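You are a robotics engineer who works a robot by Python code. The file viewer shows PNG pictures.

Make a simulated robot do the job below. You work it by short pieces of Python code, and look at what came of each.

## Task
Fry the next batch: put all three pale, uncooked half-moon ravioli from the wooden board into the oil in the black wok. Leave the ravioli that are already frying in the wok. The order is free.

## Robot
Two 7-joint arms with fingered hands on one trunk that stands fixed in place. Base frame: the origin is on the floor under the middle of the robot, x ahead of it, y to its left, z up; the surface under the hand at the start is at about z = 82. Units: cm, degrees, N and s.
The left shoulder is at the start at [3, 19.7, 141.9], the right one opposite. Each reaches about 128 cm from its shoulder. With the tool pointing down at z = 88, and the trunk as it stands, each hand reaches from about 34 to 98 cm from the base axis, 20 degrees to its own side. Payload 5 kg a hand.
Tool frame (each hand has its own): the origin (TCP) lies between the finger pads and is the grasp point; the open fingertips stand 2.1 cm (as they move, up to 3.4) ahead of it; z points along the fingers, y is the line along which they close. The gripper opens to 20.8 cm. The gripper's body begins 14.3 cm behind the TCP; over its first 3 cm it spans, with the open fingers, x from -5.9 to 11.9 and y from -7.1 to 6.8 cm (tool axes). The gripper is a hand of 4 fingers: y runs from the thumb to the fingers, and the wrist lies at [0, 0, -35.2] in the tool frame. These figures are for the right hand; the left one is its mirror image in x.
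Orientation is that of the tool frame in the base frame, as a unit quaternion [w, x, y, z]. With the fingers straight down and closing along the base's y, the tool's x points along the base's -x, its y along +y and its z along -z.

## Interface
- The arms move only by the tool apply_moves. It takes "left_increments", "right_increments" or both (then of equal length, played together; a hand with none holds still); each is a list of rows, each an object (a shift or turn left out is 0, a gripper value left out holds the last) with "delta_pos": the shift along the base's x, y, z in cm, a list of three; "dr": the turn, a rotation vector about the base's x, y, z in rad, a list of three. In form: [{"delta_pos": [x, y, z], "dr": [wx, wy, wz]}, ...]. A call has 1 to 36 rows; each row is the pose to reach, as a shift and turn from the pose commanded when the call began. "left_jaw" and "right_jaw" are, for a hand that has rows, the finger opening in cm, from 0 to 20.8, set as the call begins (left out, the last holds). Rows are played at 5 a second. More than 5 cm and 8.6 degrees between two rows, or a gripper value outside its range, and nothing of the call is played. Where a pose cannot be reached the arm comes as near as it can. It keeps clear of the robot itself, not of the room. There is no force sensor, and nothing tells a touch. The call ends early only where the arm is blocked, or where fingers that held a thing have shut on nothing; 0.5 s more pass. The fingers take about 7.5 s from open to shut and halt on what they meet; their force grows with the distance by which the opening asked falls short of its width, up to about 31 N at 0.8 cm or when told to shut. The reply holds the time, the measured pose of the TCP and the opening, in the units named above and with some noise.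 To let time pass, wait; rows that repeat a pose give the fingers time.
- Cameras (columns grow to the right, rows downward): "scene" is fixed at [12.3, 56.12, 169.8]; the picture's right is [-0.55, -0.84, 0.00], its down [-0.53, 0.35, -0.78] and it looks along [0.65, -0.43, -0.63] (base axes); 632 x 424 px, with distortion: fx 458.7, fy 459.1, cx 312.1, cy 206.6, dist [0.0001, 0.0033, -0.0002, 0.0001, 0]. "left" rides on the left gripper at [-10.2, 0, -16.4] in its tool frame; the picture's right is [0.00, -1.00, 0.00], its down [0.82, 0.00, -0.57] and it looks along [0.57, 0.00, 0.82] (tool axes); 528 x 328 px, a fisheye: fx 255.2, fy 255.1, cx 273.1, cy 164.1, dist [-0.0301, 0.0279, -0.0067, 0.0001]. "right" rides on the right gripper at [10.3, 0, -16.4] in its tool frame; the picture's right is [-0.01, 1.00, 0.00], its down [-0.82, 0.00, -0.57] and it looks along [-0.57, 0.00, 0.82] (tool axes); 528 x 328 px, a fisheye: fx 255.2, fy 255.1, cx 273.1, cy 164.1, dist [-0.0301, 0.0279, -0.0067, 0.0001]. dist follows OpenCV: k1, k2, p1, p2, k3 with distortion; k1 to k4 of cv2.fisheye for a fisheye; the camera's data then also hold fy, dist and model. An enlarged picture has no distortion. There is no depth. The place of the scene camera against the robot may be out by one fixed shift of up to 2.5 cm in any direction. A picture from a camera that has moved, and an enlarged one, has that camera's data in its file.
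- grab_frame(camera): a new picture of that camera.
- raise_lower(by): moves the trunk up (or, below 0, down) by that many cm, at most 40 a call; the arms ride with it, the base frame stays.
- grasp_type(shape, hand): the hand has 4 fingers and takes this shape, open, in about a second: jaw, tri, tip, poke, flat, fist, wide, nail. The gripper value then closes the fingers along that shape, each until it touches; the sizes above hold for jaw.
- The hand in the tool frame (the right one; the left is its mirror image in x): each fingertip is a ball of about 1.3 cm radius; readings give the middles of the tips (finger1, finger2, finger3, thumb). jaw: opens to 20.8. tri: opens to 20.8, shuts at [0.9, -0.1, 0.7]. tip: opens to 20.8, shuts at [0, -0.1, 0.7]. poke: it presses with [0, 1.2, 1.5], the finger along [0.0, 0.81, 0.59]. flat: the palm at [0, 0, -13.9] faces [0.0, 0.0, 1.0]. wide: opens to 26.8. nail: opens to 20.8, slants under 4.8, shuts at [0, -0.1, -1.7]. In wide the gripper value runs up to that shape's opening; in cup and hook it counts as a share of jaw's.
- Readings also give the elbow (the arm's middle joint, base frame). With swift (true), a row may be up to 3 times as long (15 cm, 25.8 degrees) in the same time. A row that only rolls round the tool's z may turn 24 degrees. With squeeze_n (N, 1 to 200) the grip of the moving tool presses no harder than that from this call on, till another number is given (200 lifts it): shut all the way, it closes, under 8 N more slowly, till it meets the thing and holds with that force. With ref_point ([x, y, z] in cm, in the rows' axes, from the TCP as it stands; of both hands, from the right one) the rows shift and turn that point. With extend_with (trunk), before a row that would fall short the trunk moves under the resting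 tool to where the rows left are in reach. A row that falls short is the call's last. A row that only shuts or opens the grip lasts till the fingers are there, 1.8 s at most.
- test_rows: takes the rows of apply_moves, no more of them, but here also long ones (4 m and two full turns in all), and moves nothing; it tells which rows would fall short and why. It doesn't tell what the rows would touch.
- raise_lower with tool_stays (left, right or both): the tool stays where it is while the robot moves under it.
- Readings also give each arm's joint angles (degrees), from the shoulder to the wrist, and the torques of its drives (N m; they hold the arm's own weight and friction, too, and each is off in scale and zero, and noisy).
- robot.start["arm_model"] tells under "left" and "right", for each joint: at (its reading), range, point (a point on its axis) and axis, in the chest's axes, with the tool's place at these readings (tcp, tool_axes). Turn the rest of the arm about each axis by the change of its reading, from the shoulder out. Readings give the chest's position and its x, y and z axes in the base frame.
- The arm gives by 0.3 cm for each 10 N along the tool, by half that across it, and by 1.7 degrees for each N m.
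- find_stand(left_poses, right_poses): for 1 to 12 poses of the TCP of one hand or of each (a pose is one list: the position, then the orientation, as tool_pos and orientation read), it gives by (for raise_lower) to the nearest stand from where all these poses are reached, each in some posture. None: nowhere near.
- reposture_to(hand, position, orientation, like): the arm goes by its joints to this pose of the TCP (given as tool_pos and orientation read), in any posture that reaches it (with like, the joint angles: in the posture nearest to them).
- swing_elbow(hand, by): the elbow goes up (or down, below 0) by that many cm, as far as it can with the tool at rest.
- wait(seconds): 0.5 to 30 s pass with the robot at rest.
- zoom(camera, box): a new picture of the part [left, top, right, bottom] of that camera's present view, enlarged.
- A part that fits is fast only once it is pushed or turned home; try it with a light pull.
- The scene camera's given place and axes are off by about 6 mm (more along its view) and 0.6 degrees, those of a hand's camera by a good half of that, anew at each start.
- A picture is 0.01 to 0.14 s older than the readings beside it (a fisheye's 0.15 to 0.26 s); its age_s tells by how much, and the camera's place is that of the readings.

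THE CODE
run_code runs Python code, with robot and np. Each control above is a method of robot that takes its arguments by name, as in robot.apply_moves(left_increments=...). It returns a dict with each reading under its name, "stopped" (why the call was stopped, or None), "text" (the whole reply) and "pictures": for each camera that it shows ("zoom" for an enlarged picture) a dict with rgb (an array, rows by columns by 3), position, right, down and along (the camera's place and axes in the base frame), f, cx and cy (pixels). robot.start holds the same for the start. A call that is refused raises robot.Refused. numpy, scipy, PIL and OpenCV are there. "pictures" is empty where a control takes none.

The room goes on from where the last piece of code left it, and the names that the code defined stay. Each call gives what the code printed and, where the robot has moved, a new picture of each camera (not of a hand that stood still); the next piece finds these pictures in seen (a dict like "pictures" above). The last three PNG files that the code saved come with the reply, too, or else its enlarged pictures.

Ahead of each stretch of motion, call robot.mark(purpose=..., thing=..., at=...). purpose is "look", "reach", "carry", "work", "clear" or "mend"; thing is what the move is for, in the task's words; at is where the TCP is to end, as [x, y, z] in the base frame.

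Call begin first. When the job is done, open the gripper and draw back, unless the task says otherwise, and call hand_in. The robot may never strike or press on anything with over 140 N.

Request:
begin()

```text
The code runs in /workdir/runs/start0.
t: 0.0
left_tool_pos: [78.19, 45.48, 126.93]
left_orientation: [-0.001, 0.0, 1.0, -0.001]
left_grip_width: 20.79
left_shape: jaw
left_fingertips: [[-3.65, 11.71, 0.81], [-0.06, 11.71, 0.68], [3.72, 11.66, 0.77], [-0.05, -11.88, 0.52]]
left_joint angles: [5.0, 38.2, -13.8, 67.0, -11.4, 70.3, 77.9]
left_joint torques: [-18.72, -39.55, 3.47, -16.72, -0.14, -0.13, 0.16]
left_elbow: [35.85, 35.51, 173.27]
right_tool_pos: [54.64, -8.47, 123.03]
right_orientation: [-0.001, 0.001, 1.0, -0.001]
right_grip_width: 20.8
right_shape: jaw
right_fingertips: [[3.68, 11.58, 0.9], [0.0, 11.51, 0.92], [-3.66, 11.6, 0.89], [-0.07, -11.98, 0.51]]
right_joint angles: [-24.8, 21.9, -8.4, 118.1, -21.8, 48.2, -57.5]
right_joint torques: [-8.53, -50.06, 9.64, -19.47, 0.53, -0.4, 0.36]
right_elbow: [22.83, -26.34, 185.02]
trunk travel left (down, up): [-27.1, 21.9]
chest position: [0.6, 0.15, 141.72]
chest axes: [[1.0, -0.0002, -0.004], [0.0002, 1.0, -0.0011], [0.004, 0.0011, 1.0]]
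at 0 s; pictures: scene, right, left
```

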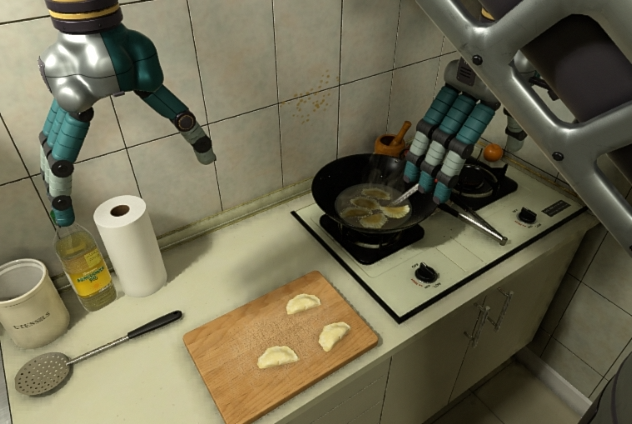

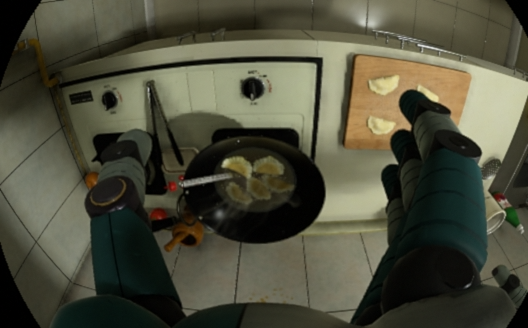

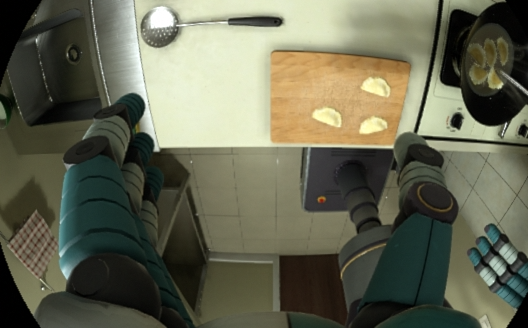

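```python
import json
S=robot.start
print(S.keys())
for k,p in S['pictures'].items():
    print(k,{a:(b if a!='rgb' else b.shape) for a,b in p.items()})
print(S['arm_model'])
z1=robot.zoom(camera='scene',box=[240,270,380,380])
z2=robot.zoom(camera='scene',box=[295,125,525,280])
z3=robot.zoom(camera='right',box=[160,120,340,250])
for z in (z1,z2,z3):
    p=z['pictures']['zoom'];print({a:(b if a!='rgb' else b.shape) for a,b in p.items()})
```

```text
dict_keys(['stopped', 'text', 't', 'left_tool_pos', 'left_orientation', 'left_grip_width', 'left_shape', 'left_fingertips', 'left_joint angles', 'left_joint torques', 'left_elbow', 'right_tool_pos', 'right_orientation', 'right_grip_width', 'right_shape', 'right_fingertips', 'right_joint angles', 'right_joint torques', 'right_elbow', 'trunk travel left (down, up)', 'chest position', 'chest axes', 'pictures', 'arm_model'])
scene {'position': array([ 12.3 ,  56.12, 169.8 ]), 'right': array([-0.5499, -0.8353,  0.    ]), 'down': array([-0.5279,  0.3475, -0.775 ]), 'along': array([ 0.6473, -0.4261, -0.632 ]), 'f': 458.7, 'cx': 312.1, 'cy': 206.6, 'fy': 459.1, 'dist': array([ 0.0001,  0.0033, -0.0002,  0.0001,  0.    ]), 'model': 'radial', 'age_s': 0.113, 'rgb': (424, 632, 3)}
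right {'position': array([ 44.3 ,  -8.45, 139.32]), 'right': array([4.3e-03, 1.0e+00, 3.0e-04]), 'down': array([ 0.8205, -0.0037,  0.5717]), 'along': array([ 0.5717, -0.0022, -0.8205]), 'f': 255.2, 'cx': 273.1, 'cy': 164.1, 'fy': 255.1, 'dist': array([-0.0301,  0.0279, -0.0067,  0.0001]), 'model': 'fisheye', 'age_s': 0.234, 'rgb': (328, 528, 3)}
left {'position': array([ 88.49,  45.45, 143.35]), 'right': array([ 0.0044, -1.    ,  0.0016]), 'down': array([-0.8192, -0.0026,  0.5735]), 'along': array([-0.5735, -0.0038, -0.8192]), 'f': 255.2, 'cx': 273.1, 'cy': 164.1, 'fy': 255.1, 'dist': array([-0.0301,  0.0279, -0.0067,  0.0001]), 'model': 'fisheye', 'age_s': 0.191, 'rgb': (328, 528, 3)}
{'left': {'at': [4.97, 38.21, -13.8, 66.99, -11.44, 70.32, 77.85], 'range': [[-129.0, 129.0], [-84.0, 118.0], [-147.0, 147.0], [2.0, 147.0], [-164.0, 164.0], [-115.0, 115.0], [-172.0, 172.0]], 'point': [[2.5, 13.44, -16.52], [2.43, 19.53, 0.2], [11.24, 24.11, 10.57], [34.97, 35.13, 31.9], [49.2, 39.07, 31.23], [76.91, 45.03, 21.32], [76.96, 45.03, 14.32]], 'axis': [[-0.0037, 0.3418, 0.9398], [-0.0853, 0.9362, -0.3409], [-0.6133, -0.319, -0.7226], [-0.2701, 0.9444, -0.1876], [-0.9229, -0.1984, 0.33], [-0.2103, 0.9776, -0.0004], [-0.007, -0.0011, 1.0]], 'slides': [False, False, False, False, False, False, False], 'tcp': [77.16, 45.06, -13.9], 'tool_axes': [[-1.0, 0.0001, -0.007], [0.0001, 1.0, 0.0011], [0.007, 0.0011, -1.0]]}, 'right': {'at': [-24.75, 21.87, -8.44, 118.06, -21.81, 48.19, -57.51], 'range': [[-129.0, 129.0], [-84.0, 118.0], [-147.0, 147.0], [2.0, 147.0], [-164.0, 164.0], [-115.0, 115.0], [-172.0, 172.0]], 'point': [[2.5, -13.72, -16.55], [2.43, -19.85, 0.16], [7.24, -22.33, 13.46], [22.3, -26.55, 43.38], [34.34, -20.8, 37.03], [53.36, -8.76, 17.15], [53.41, -8.75, 10.15]], 'axis':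 [[0.0037, 0.344, -0.939], [-0.42, 0.8527, 0.3107], [0.3346, -0.1727, 0.9264], [-0.2916, 0.9159, 0.2761], [0.6334, 0.4011, -0.6618], [-0.537, 0.8436, -0.0027], [0.007, 0.0013, -1.0]], 'slides': [False, False, False, False, False, False, False], 'tcp': [53.61, -8.71, -18.06], 'tool_axes': [[-1.0, 0.0002, -0.007], [0.0002, 1.0, 0.0012], [0.007, 0.0013, -1.0]]}}
{'position': array([ 12.3 ,  56.12, 169.8 ]), 'right': array([-0.5499, -0.8353,  0.    ]), 'down': array([-0.5279,  0.3475, -0.775 ]), 'along': array([ 0.6473, -0.4261, -0.632 ]), 'f': 1758.9, 'cx': 324.0, 'cy': -243.2, 'age_s': 0.113, 'rgb': (421, 632, 3)}
{'position': array([ 12.3 ,  56.12, 169.8 ]), 'right': array([-0.5499, -0.8353,  0.    ]), 'down': array([-0.5279,  0.3475, -0.775 ]), 'along': array([ 0.6473, -0.4261, -0.632 ]), 'f': 1247.9, 'cx': 49.7, 'cy': 221.7, 'age_s': 0.113, 'rgb': (421, 632, 3)}
{'position': array([ 44.3 ,  -8.45, 139.32]), 'right': array([4.3e-03, 1.0e+00, 3.0e-04]), 'down': array([ 0.8205, -0.0037,  0.5717]), 'along': array([ 0.5717, -0.0022, -0.8205]), 'f': 676.5, 'cx': 337.8, 'cy': 199.2, 'age_s': 0.234, 'rgb': (528, 528, 3)}
at 0 s; pictures: 002_zoom.png, 003_zoom.png, 004_zoom.png
```

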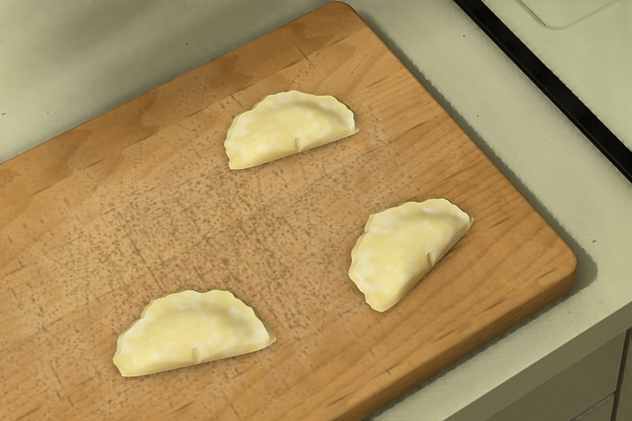

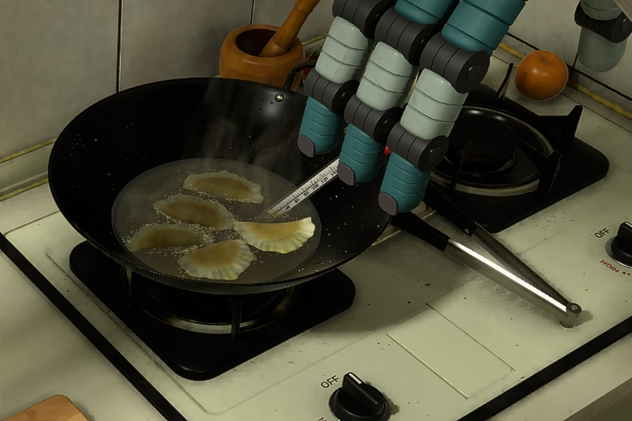

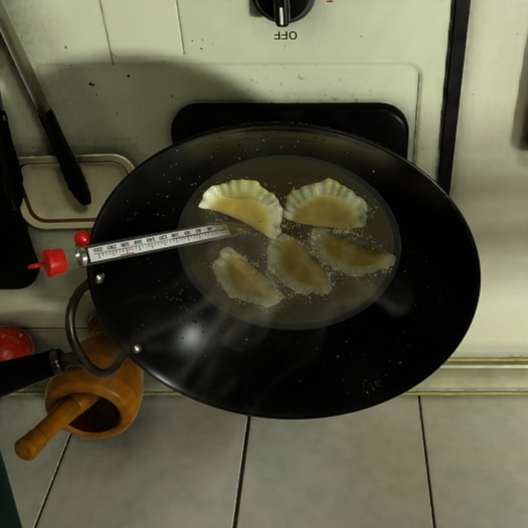

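```python
Z={'s_board':z1['pictures']['zoom'],'s_wok':z2['pictures']['zoom'],'r_wok':z3['pictures']['zoom']}
Z['l_board']=robot.zoom(camera='left',box=[265,35,420,160])['pictures']['zoom']
Z['r_board']=robot.zoom(camera='right',box=[335,40,480,160])['pictures']['zoom']
Z['l_wok']=robot.zoom(camera='left',box=[430,0,528,135])['pictures']['zoom']
for k in ('l_board','r_board','l_wok'):
    p=Z[k];print({a:(b if a!='rgb' else b.shape) for a,b in p.items()})
```

```text
{'position': array([ 88.49,  45.45, 143.35]), 'right': array([ 0.0044, -1.    ,  0.0016]), 'down': array([-0.8192, -0.0026,  0.5735]), 'along': array([-0.5735, -0.0038, -0.8192]), 'f': 687.0, 'cx': 23.9, 'cy': 490.8, 'age_s': 0.191, 'rgb': (528, 528, 3)}
{'position': array([ 44.3 ,  -8.45, 139.32]), 'right': array([4.3e-03, 1.0e+00, 3.0e-04]), 'down': array([ 0.8205, -0.0037,  0.5717]), 'along': array([ 0.5717, -0.0022, -0.8205]), 'f': 548.6, 'cx': -136.2, 'cy': 467.6, 'age_s': 0.234, 'rgb': (528, 528, 3)}
{'position': array([ 88.49,  45.45, 143.35]), 'right': array([ 0.0044, -1.    ,  0.0016]), 'down': array([-0.8192, -0.0026,  0.5735]), 'along': array([-0.5735, -0.0038, -0.8192]), 'f': 262.5, 'cx': -35.1, 'cy': 562.7, 'age_s': 0.191, 'rgb': (528, 528, 3)}
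at 0 s; pictures: 005_zoom.png, 006_zoom.png, 007_zoom.png
```

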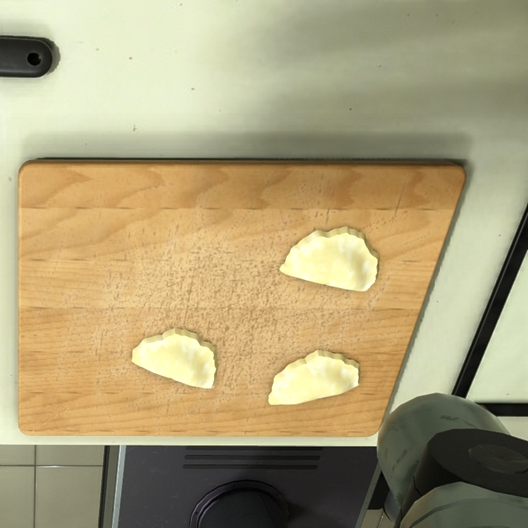

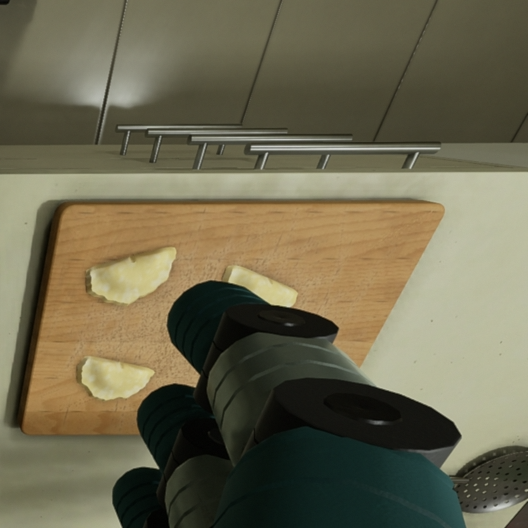

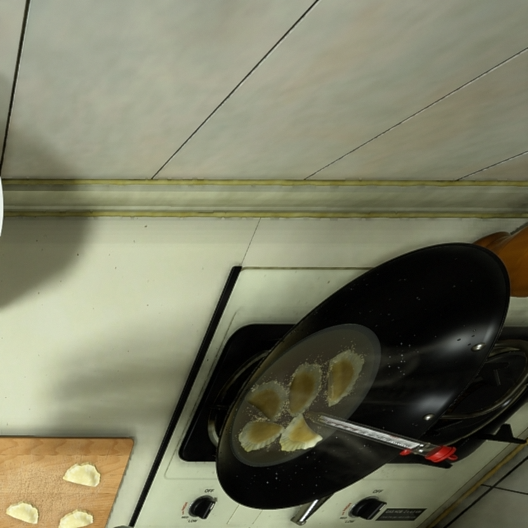

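```python
def ray(p,u,v):
    d=p['along']+p['right']*(u-p['cx'])/p['f']+p['down']*(v-p['cy'])/p.get('fy',p['f'])
    return np.array(p['position'],float),d/np.linalg.norm(d)
def tri(obs):
    A=np.zeros((3,3));b=np.zeros(3);R=[]
    for p,u,v in obs:
        o,d=ray(p,u,v);M=np.eye(3)-np.outer(d,d);A+=M;b+=M@o;R.append((o,M))
    X=np.linalg.solve(A,b)
    return X.round(2),[round(float(np.linalg.norm(M@(X-o))),2) for o,M in R]
def onz(p,u,v,z):
    o,d=ray(p,u,v);return (o+d*(z-o[2])/d[2])
def proj(p,X):
    d=np.array(X)-p['position'];z=d@p['along']
    return np.stack([p['cx']+p['f']*(d@p['right'])/z,p['cy']+p['f']*(d@p['down'])/z],-1)
sb,lb,rb=Z['s_board'],Z['l_board'],Z['r_board']
pts={'A_l':[(sb,231,168),(lb,280,269),(rb,154,371)],
'A_r':[(sb,357,130),(lb,368,291),(rb,86,357)],
'B_l':[(sb,381,310),(lb,269,403),(rb,175,248)],
'B_r':[(sb,473,219),(lb,358,385),(rb,90,270)],
'C_l':[(sb,124,375),(lb,132,359),(rb,297,294)],
'C_r':[(sb,274,340),(lb,212,388),(rb,231,266)],
'board_far_r':[(sb,341,2),(lb,464,168),(rb,24,433)],
'board_near_r':[(sb,575,262),(lb,375,435),(rb,65,205)],
}
for k,o in pts.items(): print(k,tri(o),tri(o[1:]))
sw,rw,lw=Z['s_wok'],Z['r_wok'],Z['l_wok']
pts={'fr1':[(sw,277,233),(rw,241,208),(lw,300,436)],
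'fr2':[(sw,217,259),(rw,326,205),(lw,260,434)],
'fr3':[(sw,166,239),(rw,352,253),(lw,268,399)],
'fr4':[(sw,194,212),(rw,298,265),(lw,305,388)],
'fr5':[(sw,223,187),(rw,247,277),(lw,344,376)],
'rivet':[(sw,279,98),(rw,137,350),(lw,479,347)],
}
for k,o in pts.items(): print(k,tri(o),tri(o[1:]))
```

```text
A_l (array([70.47, 23.67, 83.79]), [0.72, 0.51, 0.33]) (array([70.22, 23.24, 83.89]), [0.08, 0.08])
A_r (array([68.66, 15.71, 83.98]), [0.77, 0.57, 0.31]) (array([68.42, 15.26, 84.2 ]), [0.1, 0.1])
B_l (array([57.52, 21.81, 83.81]), [0.61, 0.4, 0.31]) (array([57.31, 21.46, 83.89]), [0.04, 0.04])
B_r (array([59.52, 13.91, 84.03]), [0.6, 0.45, 0.29]) (array([59.33, 13.57, 84.18]), [0.13, 0.13])
C_l (array([61.98, 35.62, 83.68]), [0.65, 0.5, 0.22]) (array([61.82, 35.19, 83.85]), [0.06, 0.06])
C_r (array([59.17, 27.75, 83.93]), [0.68, 0.51, 0.28]) (array([58.98, 27.33, 84.1 ]), [0.06, 0.06])
board_far_r (array([78.41, 10.61, 83.58]), [0.56, 0.44, 0.22]) (array([78.22, 10.3 , 83.75]), [0.12, 0.12])
board_near_r (array([53.91, 10.51, 83.69]), [0.83, 0.48, 0.52]) (array([53.58, 10.07, 83.74]), [0.15, 0.15])
fr1 (array([ 80.24, -16.98,  89.48]), [0.77, 0.46, 0.42]) (array([ 79.97, -17.39,  89.55]), [0.06, 0.06])
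fr2 (array([80.42, -9.38, 89.26]), [0.77, 0.56, 0.46]) (array([80.11, -9.81, 89.21]), [0.26, 0.26])
fr3 (array([85.9 , -7.08, 89.26]), [0.64, 0.39, 0.52]) (array([85.67, -7.41, 89.35]), [0.28, 0.28])
fr4 (array([ 87.56, -12.22,  89.28]), [0.82, 0.56, 0.59]) (array([ 87.26, -12.66,  89.3 ]), [0.34, 0.34])
fr5 (array([ 89.17, -17.37,  89.31]), [0.79, 0.62, 0.64]) (array([ 88.9 , -17.8 ,  89.31]), [0.45, 0.45])
rivet (array([ 92.66, -27.26,  95.13]), [0.71, 0.43, 0.41]) (array([ 92.46, -27.66,  95.18]), [0.15, 0.15])
at 0 s; pictures: none, as the robot has not moved
```

```python
from scipy.optimize import least_squares
from PIL import Image, ImageDraw
def fitcirc(obs,x0):
    def res(x):
        return [np.linalg.norm(onz(p,u,v,x[2])[:2]-x[:2])-x[3] for p,u,v in obs]
    r=least_squares(res,x0);return r.x.round(2),np.round(r.fun,2)
sw2=dict(sw);sw2['position']=sw['position']+np.array([-0.65,-1.0,0])
rim=[(rw,481,275),(rw,290,418),(rw,88,250),(rw,275,122),(rw,447,192),(rw,400,395),(rw,145,372),(rw,135,167),
(lw,216,462),(lw,262,508),(lw,510,285),(lw,455,243),(lw,295,325),(sw2,48,168),(sw2,190,77),(sw2,230,294),(sw2,120,90),(sw2,340,265)]
oil=[(rw,178,235),(rw,401,250),(rw,285,155),(rw,290,330),(lw,231,440),(lw,381,352),(lw,350,324),(lw,258,466),(sw2,111,218),(sw2,205,158),(sw2,322,230)]
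RIM=fitcirc(rim,[85,-13,96,17]);OIL=fitcirc(oil,[85,-13,89,10]);print(RIM,OIL)
def draw(p,curves,name,s=2):
    im=Image.fromarray(p['rgb']).resize((p['rgb'].shape[1]*s,p['rgb'].shape[0]*s),Image.LANCZOS);d=ImageDraw.Draw(im)
    for c,col in curves:
        q=(proj(p,np.array(c))+0.5)*s
        if len(q)==1: d.ellipse([q[0,0]-3,q[0,1]-3,q[0,0]+3,q[0,1]+3],outline=col)
        else: d.line([tuple(x) for x in q],fill=col)
    im.save(name)
def circ(c):
    t=np.linspace(0,2*np.pi,80);return np.c_[c[0]+c[3]*np.cos(t),c[1]+c[3]*np.sin(t),np.full(80,c[2])]
Z['sB']=robot.zoom(camera='scene',box=[300,312,370,360])['pictures']['zoom']
Z['lAB']=robot.zoom(camera='left',box=[340,70,410,140])['pictures']['zoom']
draw(rw,[(circ(RIM[0]),'red'),(circ(OIL[0]),'lime')],'a.png')
draw(Z['sB'],[],'b.png');draw(Z['lAB'],[],'c.png')
```

```text
(array([ 85.05, -13.32,  95.55,  17.11]), array([ 0.01, -0.24, -0.24,  0.03,  0.09,  0.06, -0.13, -0.03, -0.33,
       -0.24,  0.4 , -0.02, -0.31, -0.12,  0.18,  0.87,  0.18, -0.18])) (array([ 85.02, -13.38,  89.57,  10.56]), array([-0.26,  0.2 ,  0.14, -0.12, -0.3 ,  0.27,  0.06, -0.07,  0.06,
       -0.19,  0.21]))
at 0 s; pictures: a.png, b.png, c.png
```

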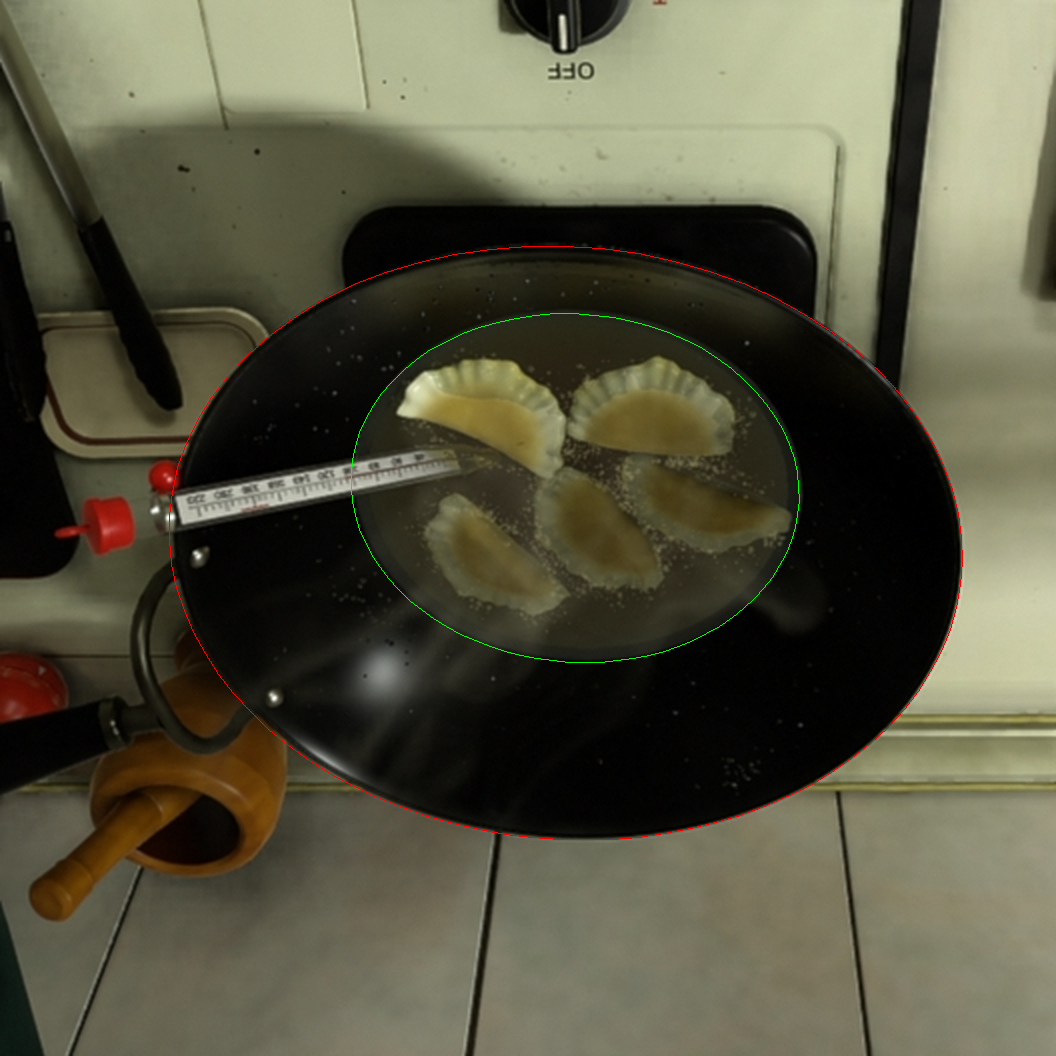

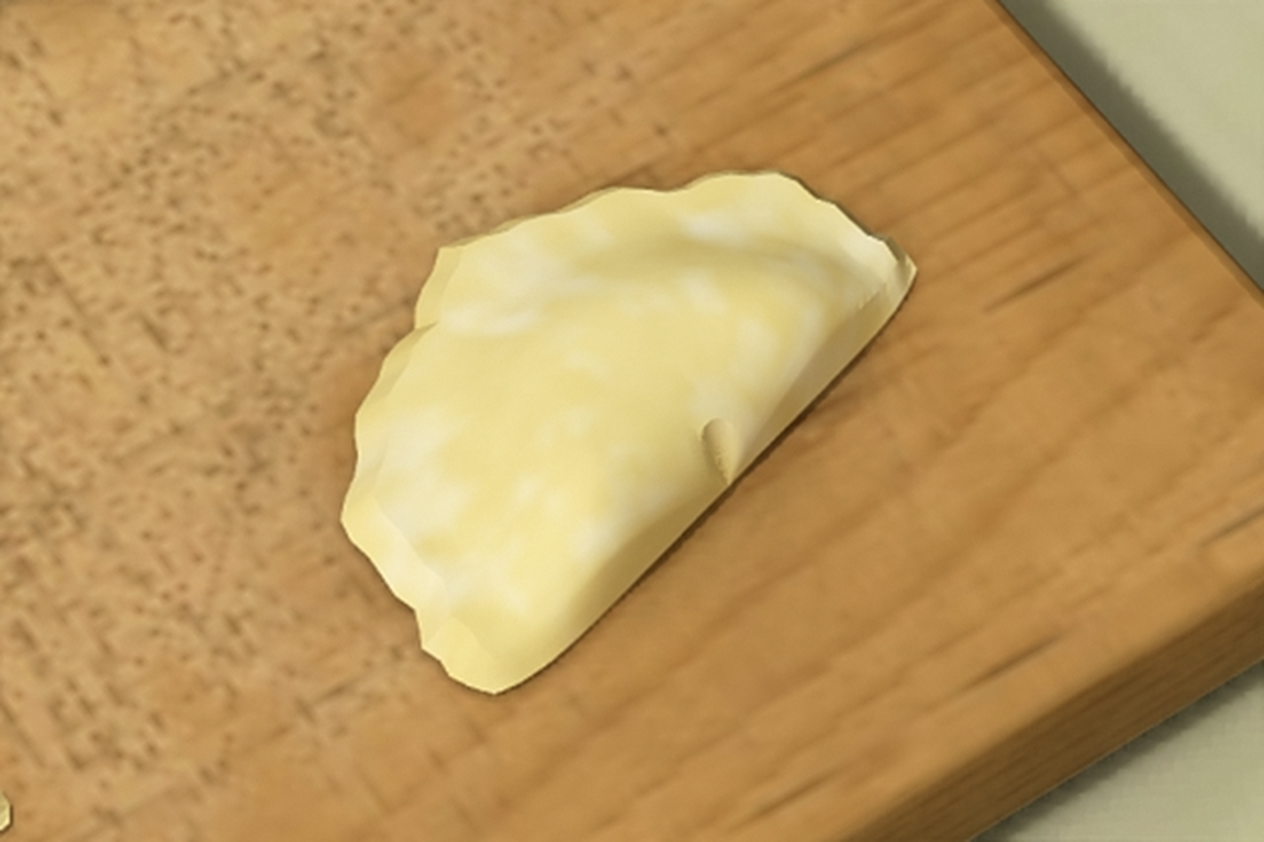

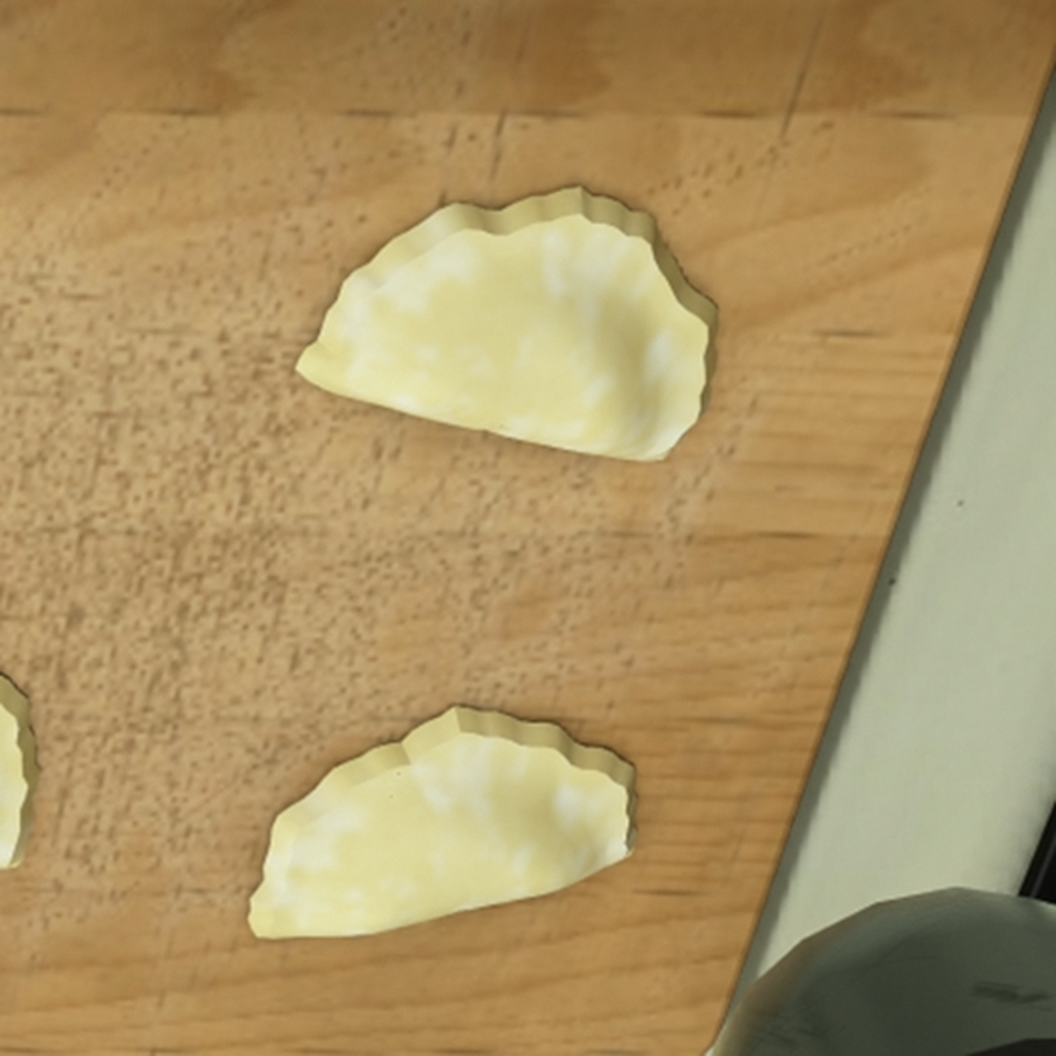

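```python
import cv2
def top(p,z,x0,x1,y0,y1,s=25,grid=2):
    xs=np.linspace(x1,x0,int((x1-x0)*s));ys=np.linspace(y1,y0,int((y1-y0)*s))
    X,Y=np.meshgrid(xs,ys,indexing='ij');P=np.stack([X,Y,np.full_like(X,z)],-1)
    q=proj(p,P).astype(np.float32)
    im=cv2.remap(p['rgb'],q[...,0],q[...,1],cv2.INTER_CUBIC)
    ov=im.copy()
    for x in range(int(np.ceil(x0)),int(x1)+1):
        if x%grid==0:
            r=int((x1-x)*s);cv2.line(ov,(0,r),(im.shape[1],r),(0,255,255),1)
    for y in range(int(np.ceil(y0)),int(y1)+1):
        if y%grid==0:
            c=int((y1-y)*s);cv2.line(ov,(c,0),(c,im.shape[0]),(0,255,255),1)
    im=cv2.addWeighted(im,.75,ov,.25,0)
    for x in range(int(np.ceil(x0)),int(x1)+1):
        if x%grid==0: cv2.putText(im,str(x),(0,int((x1-x)*s)+4),0,.4,(255,0,0),1)
    for y in range(int(np.ceil(y0)),int(y1)+1):
        if y%grid==0: cv2.putText(im,str(y),(int((y1-y)*s)-8,10),0,.4,(255,0,0),1)
    return im
Z['r_oil']=robot.zoom(camera='right',box=[205,145,305,220])['pictures']['zoom']
Z['l_rav']=robot.zoom(camera='left',box=[305,65,400,145])['pictures']['zoom']
Z['r_rav']=robot.zoom(camera='right',box=[355,70,415,140])['pictures']['zoom']
Image.fromarray(top(Z['r_oil'],89.4,72,98,-26,0,32)).save('a.png')
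Image.fromarray(top(Z['l_rav'],83.85,54,78,10,38,34,1)).save('b.png')
draw(Z['r_rav'],[],'c.png')
```

```text
at 0 s; pictures: a.png, b.png, c.png
```

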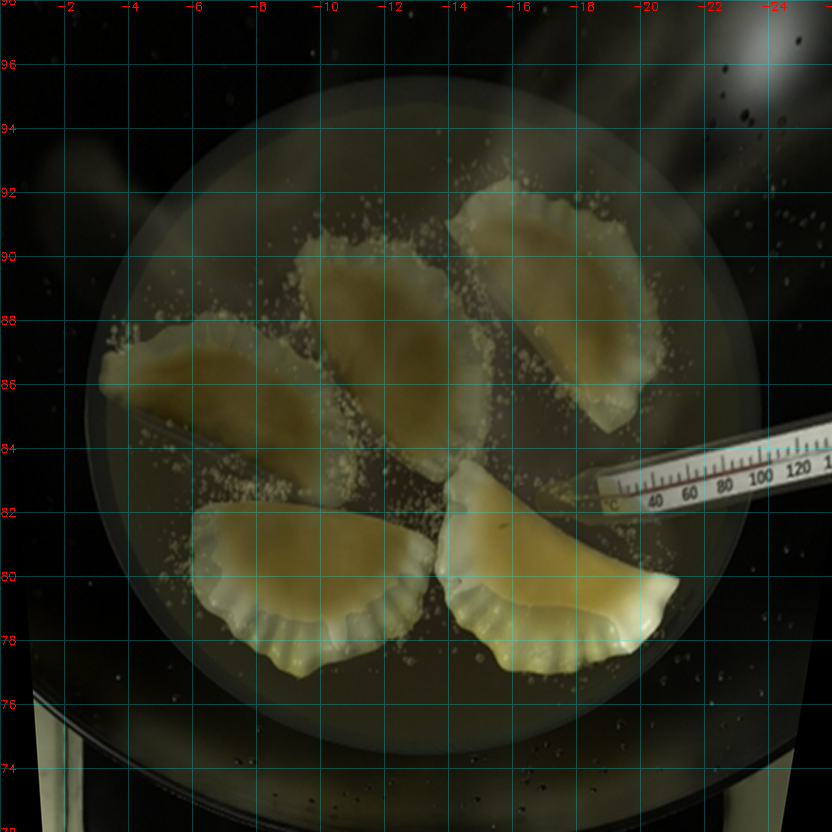

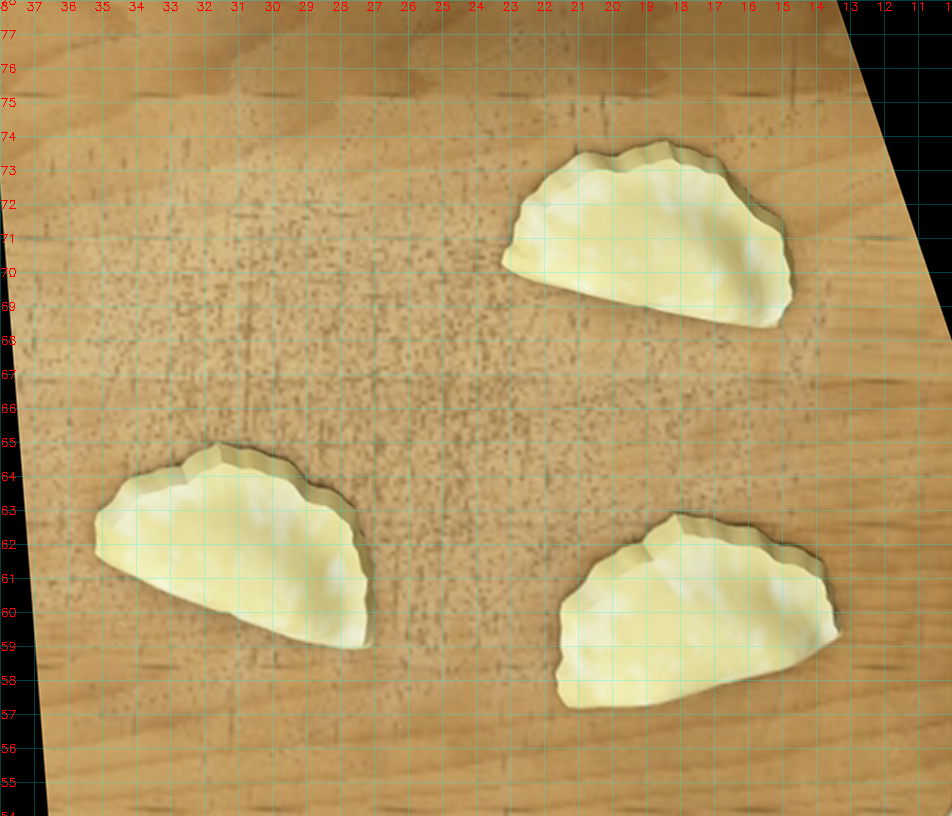

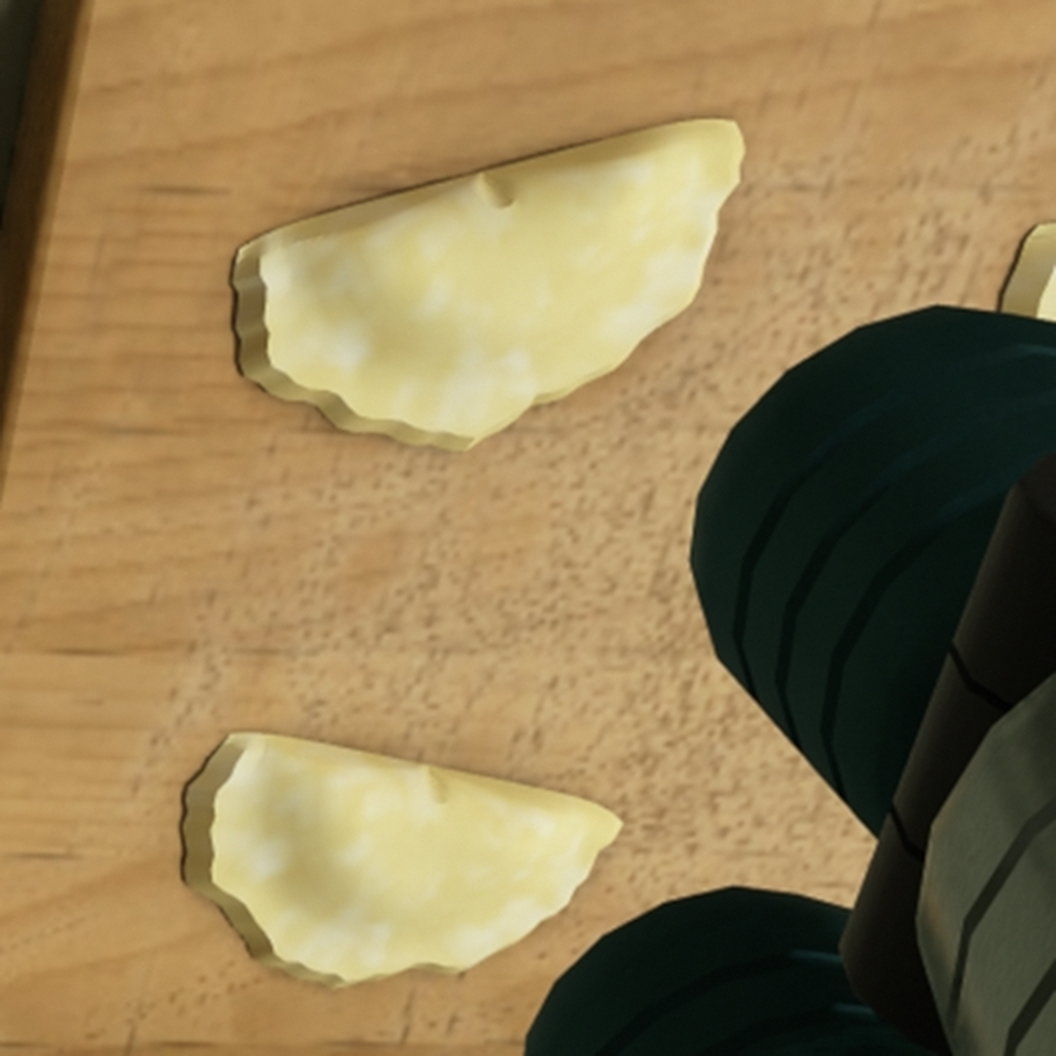

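```python
from scipy.spatial.transform import Rotation as Rot, Slerp
from scipy.interpolate import CubicSpline, PchipInterpolator
print('wall',onz(lw,100,217,82),onz(rw,500,357,82),'front',onz(lb,100,445,82))
R0=Rot.from_quat([0,1,0,0])
def ori(a,tilt=0):  # a: heading of thumb->fingers line in base
    return Rot.from_euler('z',a,degrees=True)*Rot.from_euler('y',-tilt,degrees=True)*Rot.from_euler('z',-90,degrees=True)*R0
cmd={'p':np.array([54.64,-8.47,123.03]),'R':R0}
def rows_for(P,Rs):
    return [{'delta_pos':[float(x) for x in p-cmd['p']],'dr':[float(x) for x in (R*cmd['R'].inv()).as_rotvec()]} for p,R in zip(P,Rs)]
tp=[([60.45,17.9,93],14),([60.45,17.9,85.9],14),([62,15,101],14),([90.5,-9.3,101],38),([90.5,-9.3,92.8],38),([88,-7,101],30),([71.3,18.8,96],-12),([71.3,18.8,85.9],-12),([86,-12,102],0),([86,-12,93],0),([62.4,30.6,100],-19),([62.4,30.6,85.9],-19)]
print(robot.test_rows(right_increments=rows_for([np.array(p) for p,a in tp],[ori(a) for p,a in tp]))['text'])
print(ori(14).as_matrix().round(2))
```

```text
wall [108.27967164  25.37063766  82.        ] [108.04771808  11.29703644  82.        ] front [51.39047351 37.26303498 82.        ]
every row is in reach
right fingertips at the last pose, as now bent (base frame): [[74.4, 30.2, 85.2], [73.2, 26.7, 85.2], [72.0, 23.2, 85.2], [51.0, 34.4, 85.5]]
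[[-0.24  0.97  0.  ]
 [ 0.97  0.24  0.  ]
 [ 0.    0.   -1.  ]]
at 0 s; pictures: scene
```

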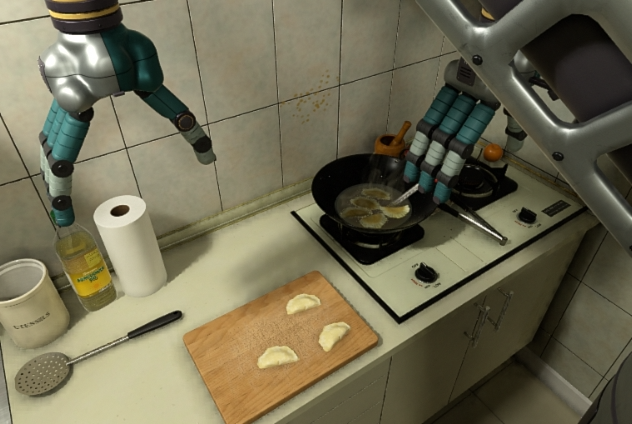

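```python
def plan(way,R1,n,rot_span=(0,1)):
    W=np.array([cmd['p']]+[np.array(w,float) for w in way])
    d=np.r_[0,np.cumsum(np.linalg.norm(np.diff(W,axis=0),axis=1))];d/=d[-1]
    f=PchipInterpolator(d,W) if len(W)>2 else (lambda s:W[0]+np.outer(s,W[1]-W[0]))
    t=np.arange(1,n+1)/n;s=0.5-0.5*np.cos(np.pi*t)
    P=f(s);u=np.clip((s-rot_span[0])/(rot_span[1]-rot_span[0]),0,1)
    Rs=Slerp([0,1],Rot.concatenate([cmd['R'],R1]))(u)
    return P,[Rs[i] for i in range(n)]
def show(r):
    print({k:r[k] for k in ('t','stopped','right_tool_pos','right_orientation','right_grip_width','right_fingertips','right_joint angles','right_joint torques','right_elbow')})
def go(way,R1,n,rot_span=(0,1),**kw):
    P,Rs=plan(way,R1,n,rot_span)
    r=robot.apply_moves(right_increments=rows_for(P,Rs),**kw)
    cmd['p']=P[-1];cmd['R']=Rs[-1];show(r);return r
robot.mark(purpose='reach',thing='uncooked raviolo on the wooden board',at=[60.45,17.9,85.9])
r=robot.grasp_type(shape='tip',hand='right');show(r)
r=go([[59,12,107],[60.45,17.9,92]],ori(14),24,right_jaw=7.0)
print(r['text'])
```

```text
{'t': 0.9, 'stopped': None, 'right_tool_pos': [54.62, -8.51, 123.02], 'right_orientation': [-0.001, 0.001, 1.0, -0.001], 'right_grip_width': 20.8, 'right_fingertips': [[3.61, 16.1, -1.69], [0.0, 11.51, 0.92], [-3.66, 16.08, -1.7], [-0.02, -12.04, 0.57]], 'right_joint angles': [-24.7, 21.9, -8.5, 118.1, -21.8, 48.2, -57.5], 'right_joint torques': [-9.35, -49.74, 9.44, -20.64, 0.41, -0.24, 0.3], 'right_elbow': [22.67, -26.27, 185.07]}
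{'t': 6.7, 'stopped': None, 'right_tool_pos': [60.39, 17.83, 92.24], 'right_orientation': [-0.002, 0.615, 0.789, 0.002], 'right_grip_width': 7.21, 'right_fingertips': [[3.68, 16.52, -1.95], [-0.04, 4.83, 0.82], [-3.69, 16.53, -1.98], [0.05, -5.13, 0.46]], 'right_joint angles': [-42.4, 69.5, -19.4, 93.9, 3.5, 28.8, 16.3], 'right_joint torques': [-12.22, -80.67, 2.04, -16.08, 0.31, -0.42, 0.29], 'right_elbow': [38.05, 4.21, 164.35]}
t: 6.7
left_tool_pos: [78.17, 45.46, 126.92]
left_orientation: [-0.001, 0.0, 1.0, -0.001]
left_grip_width: 20.79
left_shape: jaw
left_fingertips: [[-3.65, 11.71, 0.81], [-0.06, 11.71, 0.68], [3.72, 11.66, 0.77], [-0.05, -11.88, 0.52]]
left_joint angles: [4.8, 38.1, -13.8, 67.2, -11.5, 70.4, 78.0]
left_joint torques: [-18.55, -39.15, 3.34, -17.1, -0.07, -0.03, 0.11]
left_elbow: [35.69, 35.47, 173.41]
right_tool_pos: [60.39, 17.83, 92.24]
right_orientation: [-0.002, 0.615, 0.789, 0.002]
right_grip_width: 7.21
right_shape: tip
right_fingertips: [[3.68, 16.52, -1.95], [-0.04, 4.83, 0.82], [-3.69, 16.53, -1.98], [0.05, -5.13, 0.46]]
right_joint angles: [-42.4, 69.5, -19.4, 93.9, 3.5, 28.8, 16.3]
right_joint torques: [-12.22, -80.67, 2.04, -16.08, 0.31, -0.42, 0.29]
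right_elbow: [38.05, 4.21, 164.35]
right joints allow a turn about the tool's z of: [150.0, -240.0]
trunk travel left (down, up): [-27.1, 21.9]
chest position: [0.66, 0.34, 141.64]
chest axes: [[1.0, 0.0, -0.0044], [0.0, 1.0, -0.0023], [0.0044, 0.0023, 1.0]]
at 7 s; pictures: scene, right
```

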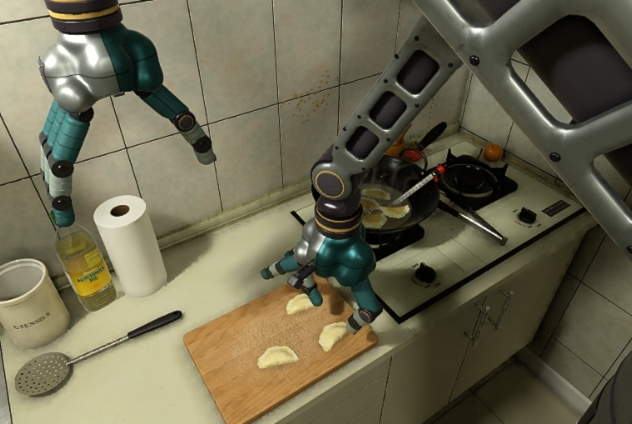

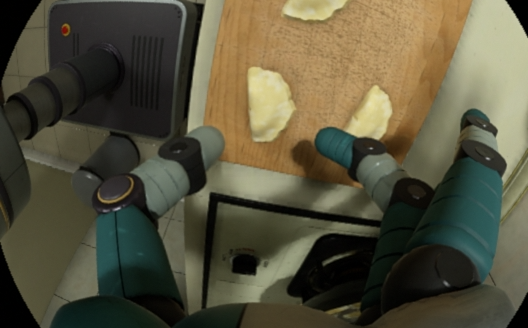

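```python
h1=robot.zoom(camera='right',box=[190,30,350,190])['pictures']['zoom']
print({a:(b if a!='rgb' else b.shape) for a,b in h1.items()})
draw(h1,[],'a.png')
Image.fromarray(top(h1,83.8,54,67,11,25,60,1)).save('b.png')
```

```text
{'position': array([ 57.96,  27.71, 108.55]), 'right': array([0.971 , 0.239 , 0.0012]), 'down': array([ 0.1961, -0.7991,  0.5682]), 'along': array([ 0.1367, -0.5515, -0.8228]), 'f': 727.0, 'cx': 274.9, 'cy': 447.4, 'age_s': 0.244, 'rgb': (528, 528, 3)}
at 7 s; pictures: a.png, b.png
```

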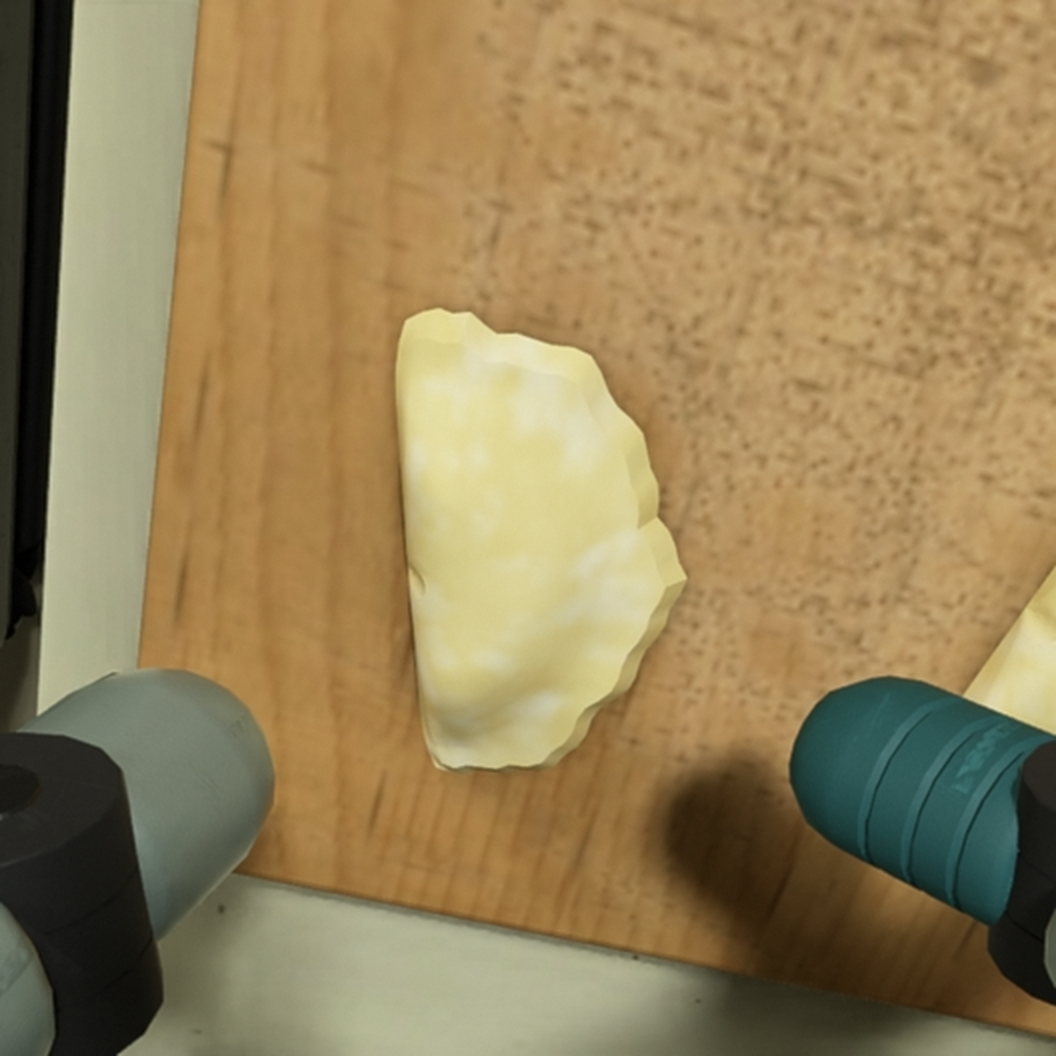

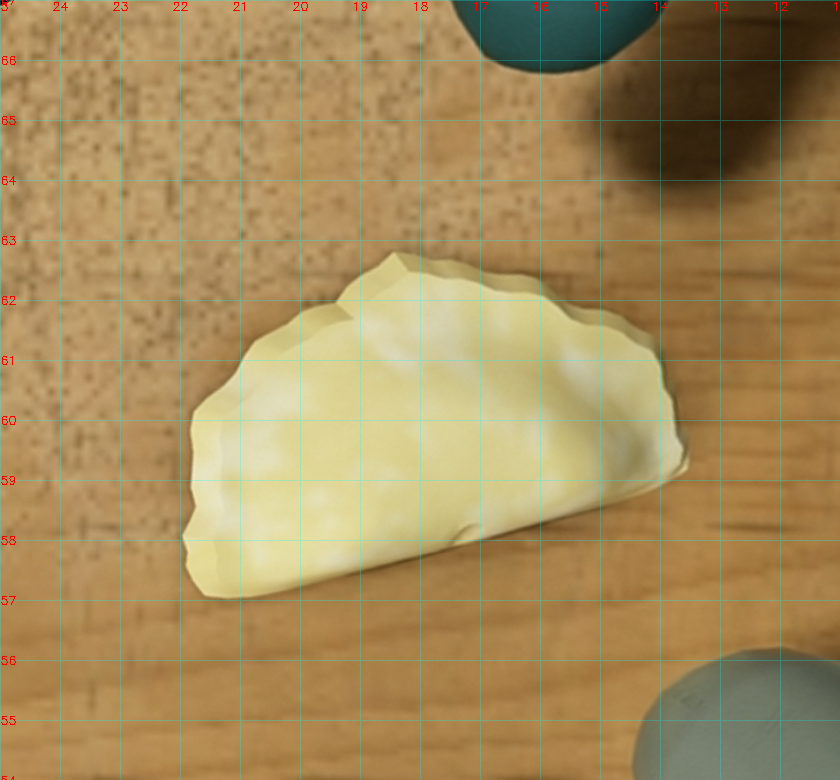

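```python
def h(p,u,v): return (p,u/2-.5,v/2-.5)
for o in ([h(h1,687,577),h(Z['r_rav'],470,450),h(Z['lAB'],457,707)],[h(h1,658,517),h(Z['r_rav'],535,405),h(Z['lAB'],402,742)],[h(h1,441,769),h(Z['r_rav'],238,250),h(Z['lAB'],636,845)]):
    print(tri(o),tri(o[:2]),tri([o[0],o[2]]))
def tips(r):
    q=r['right_orientation'];R=Rot.from_quat(q[1:]+q[:1]);return np.array(r['right_tool_pos'])+R.apply(r['right_fingertips'])
def ball(p,c,rad=1.3):
    d=c-p['position'];d/=np.linalg.norm(d);a=np.cross(d,[0,0,1.]);a/=np.linalg.norm(a);b=np.cross(d,a)
    t=np.linspace(0,2*np.pi,40);return c+rad*(np.outer(np.cos(t),a)+np.outer(np.sin(t),b))
T=tips(r);print(T)
draw(h1,[(ball(h1,T[1]),'red'),(ball(h1,T[3]),'red')],'a.png')
print(robot.grab_frame(camera='right').keys())
```

```text
(array([62.85, 18.34, 83.96]), [0.19, 0.04, 0.21]) (array([62.84, 18.45, 83.82]), [0.06, 0.06]) (array([62.83, 18.25, 83.78]), [0.19, 0.19])
(array([62.03, 19.31, 83.96]), [0.16, 0.03, 0.17]) (array([62.02, 19.4 , 83.83]), [0.06, 0.06]) (array([62.  , 19.24, 83.81]), [0.16, 0.16])
(array([59.38, 13.35, 83.76]), [0.17, 0.09, 0.24]) (array([59.32, 13.47, 83.72]), [0.05, 0.05]) (array([59.3 , 13.05, 83.27]), [0.16, 0.16])
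[[75.51324156 25.42039572 94.22210939]
 [65.08307128 18.97487309 91.42314779]
 [77.32206488 18.27575232 94.21075713]
 [55.40267334 16.6287737  91.77672015]]
dict_keys(['stopped', 'text', 'taken', 'pictures'])
at 7 s; pictures: a.png
```

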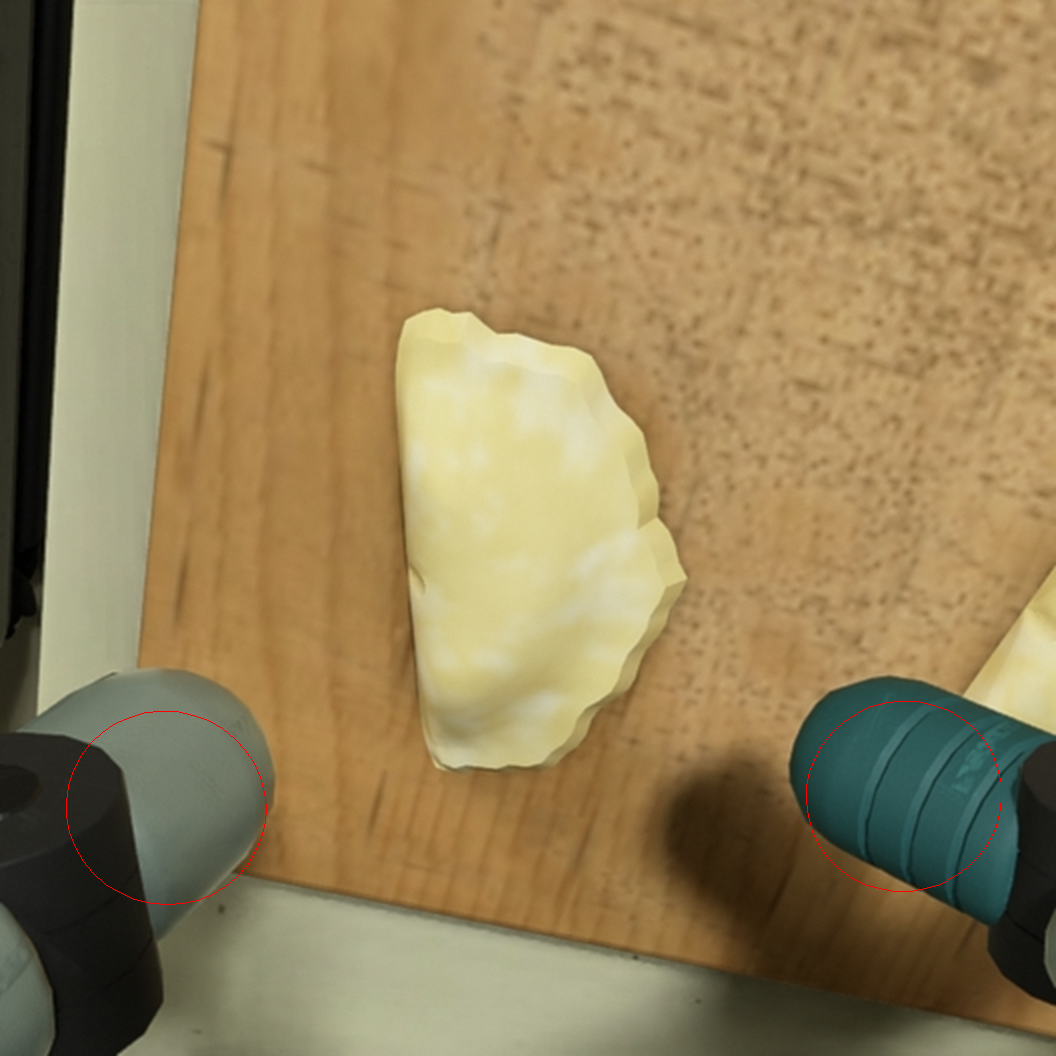

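```python
r=go([[60.47,17.82,85.8]],ori(14),6,right_jaw=6.0)
r=robot.apply_moves(right_increments=[{'delta_pos':[0,0,0]}],right_jaw=0,squeeze_n=5);show(r)
h2=robot.zoom(camera='right',box=[190,70,350,230])['pictures']['zoom']
```

```text
{'t': 8.4, 'stopped': None, 'right_tool_pos': [60.38, 17.58, 86.57], 'right_orientation': [-0.002, 0.615, 0.788, 0.0], 'right_grip_width': 6.06, 'right_fingertips': [[3.73, 16.42, -2.04], [0.05, 4.27, 0.82], [-3.71, 16.42, -1.95], [0.01, -4.5, 0.56]], 'right_joint angles': [-40.2, 75.1, -18.6, 90.8, 3.5, 26.0, 16.1], 'right_joint torques': [-8.66, -67.47, 1.17, -12.16, 0.19, -0.6, 0.36], 'right_elbow': [39.96, 5.03, 159.6]}
{'t': 12.9, 'stopped': None, 'right_tool_pos': [60.31, 17.66, 86.47], 'right_orientation': [-0.004, 0.614, 0.789, -0.003], 'right_grip_width': 0.35, 'right_fingertips': [[3.72, 14.72, -0.73], [0.02, 1.0, 0.79], [-3.69, 14.76, -0.69], [-0.05, -2.17, 0.48]], 'right_joint angles': [-40.1, 75.2, -18.5, 90.5, 3.5, 26.7, 16.0], 'right_joint torques': [-9.19, -69.88, 1.36, -12.64, 0.11, -1.5, 0.42], 'right_elbow': [40.25, 5.04, 159.52]}
at 13 s; pictures: scene, right, 022_zoom.png
```

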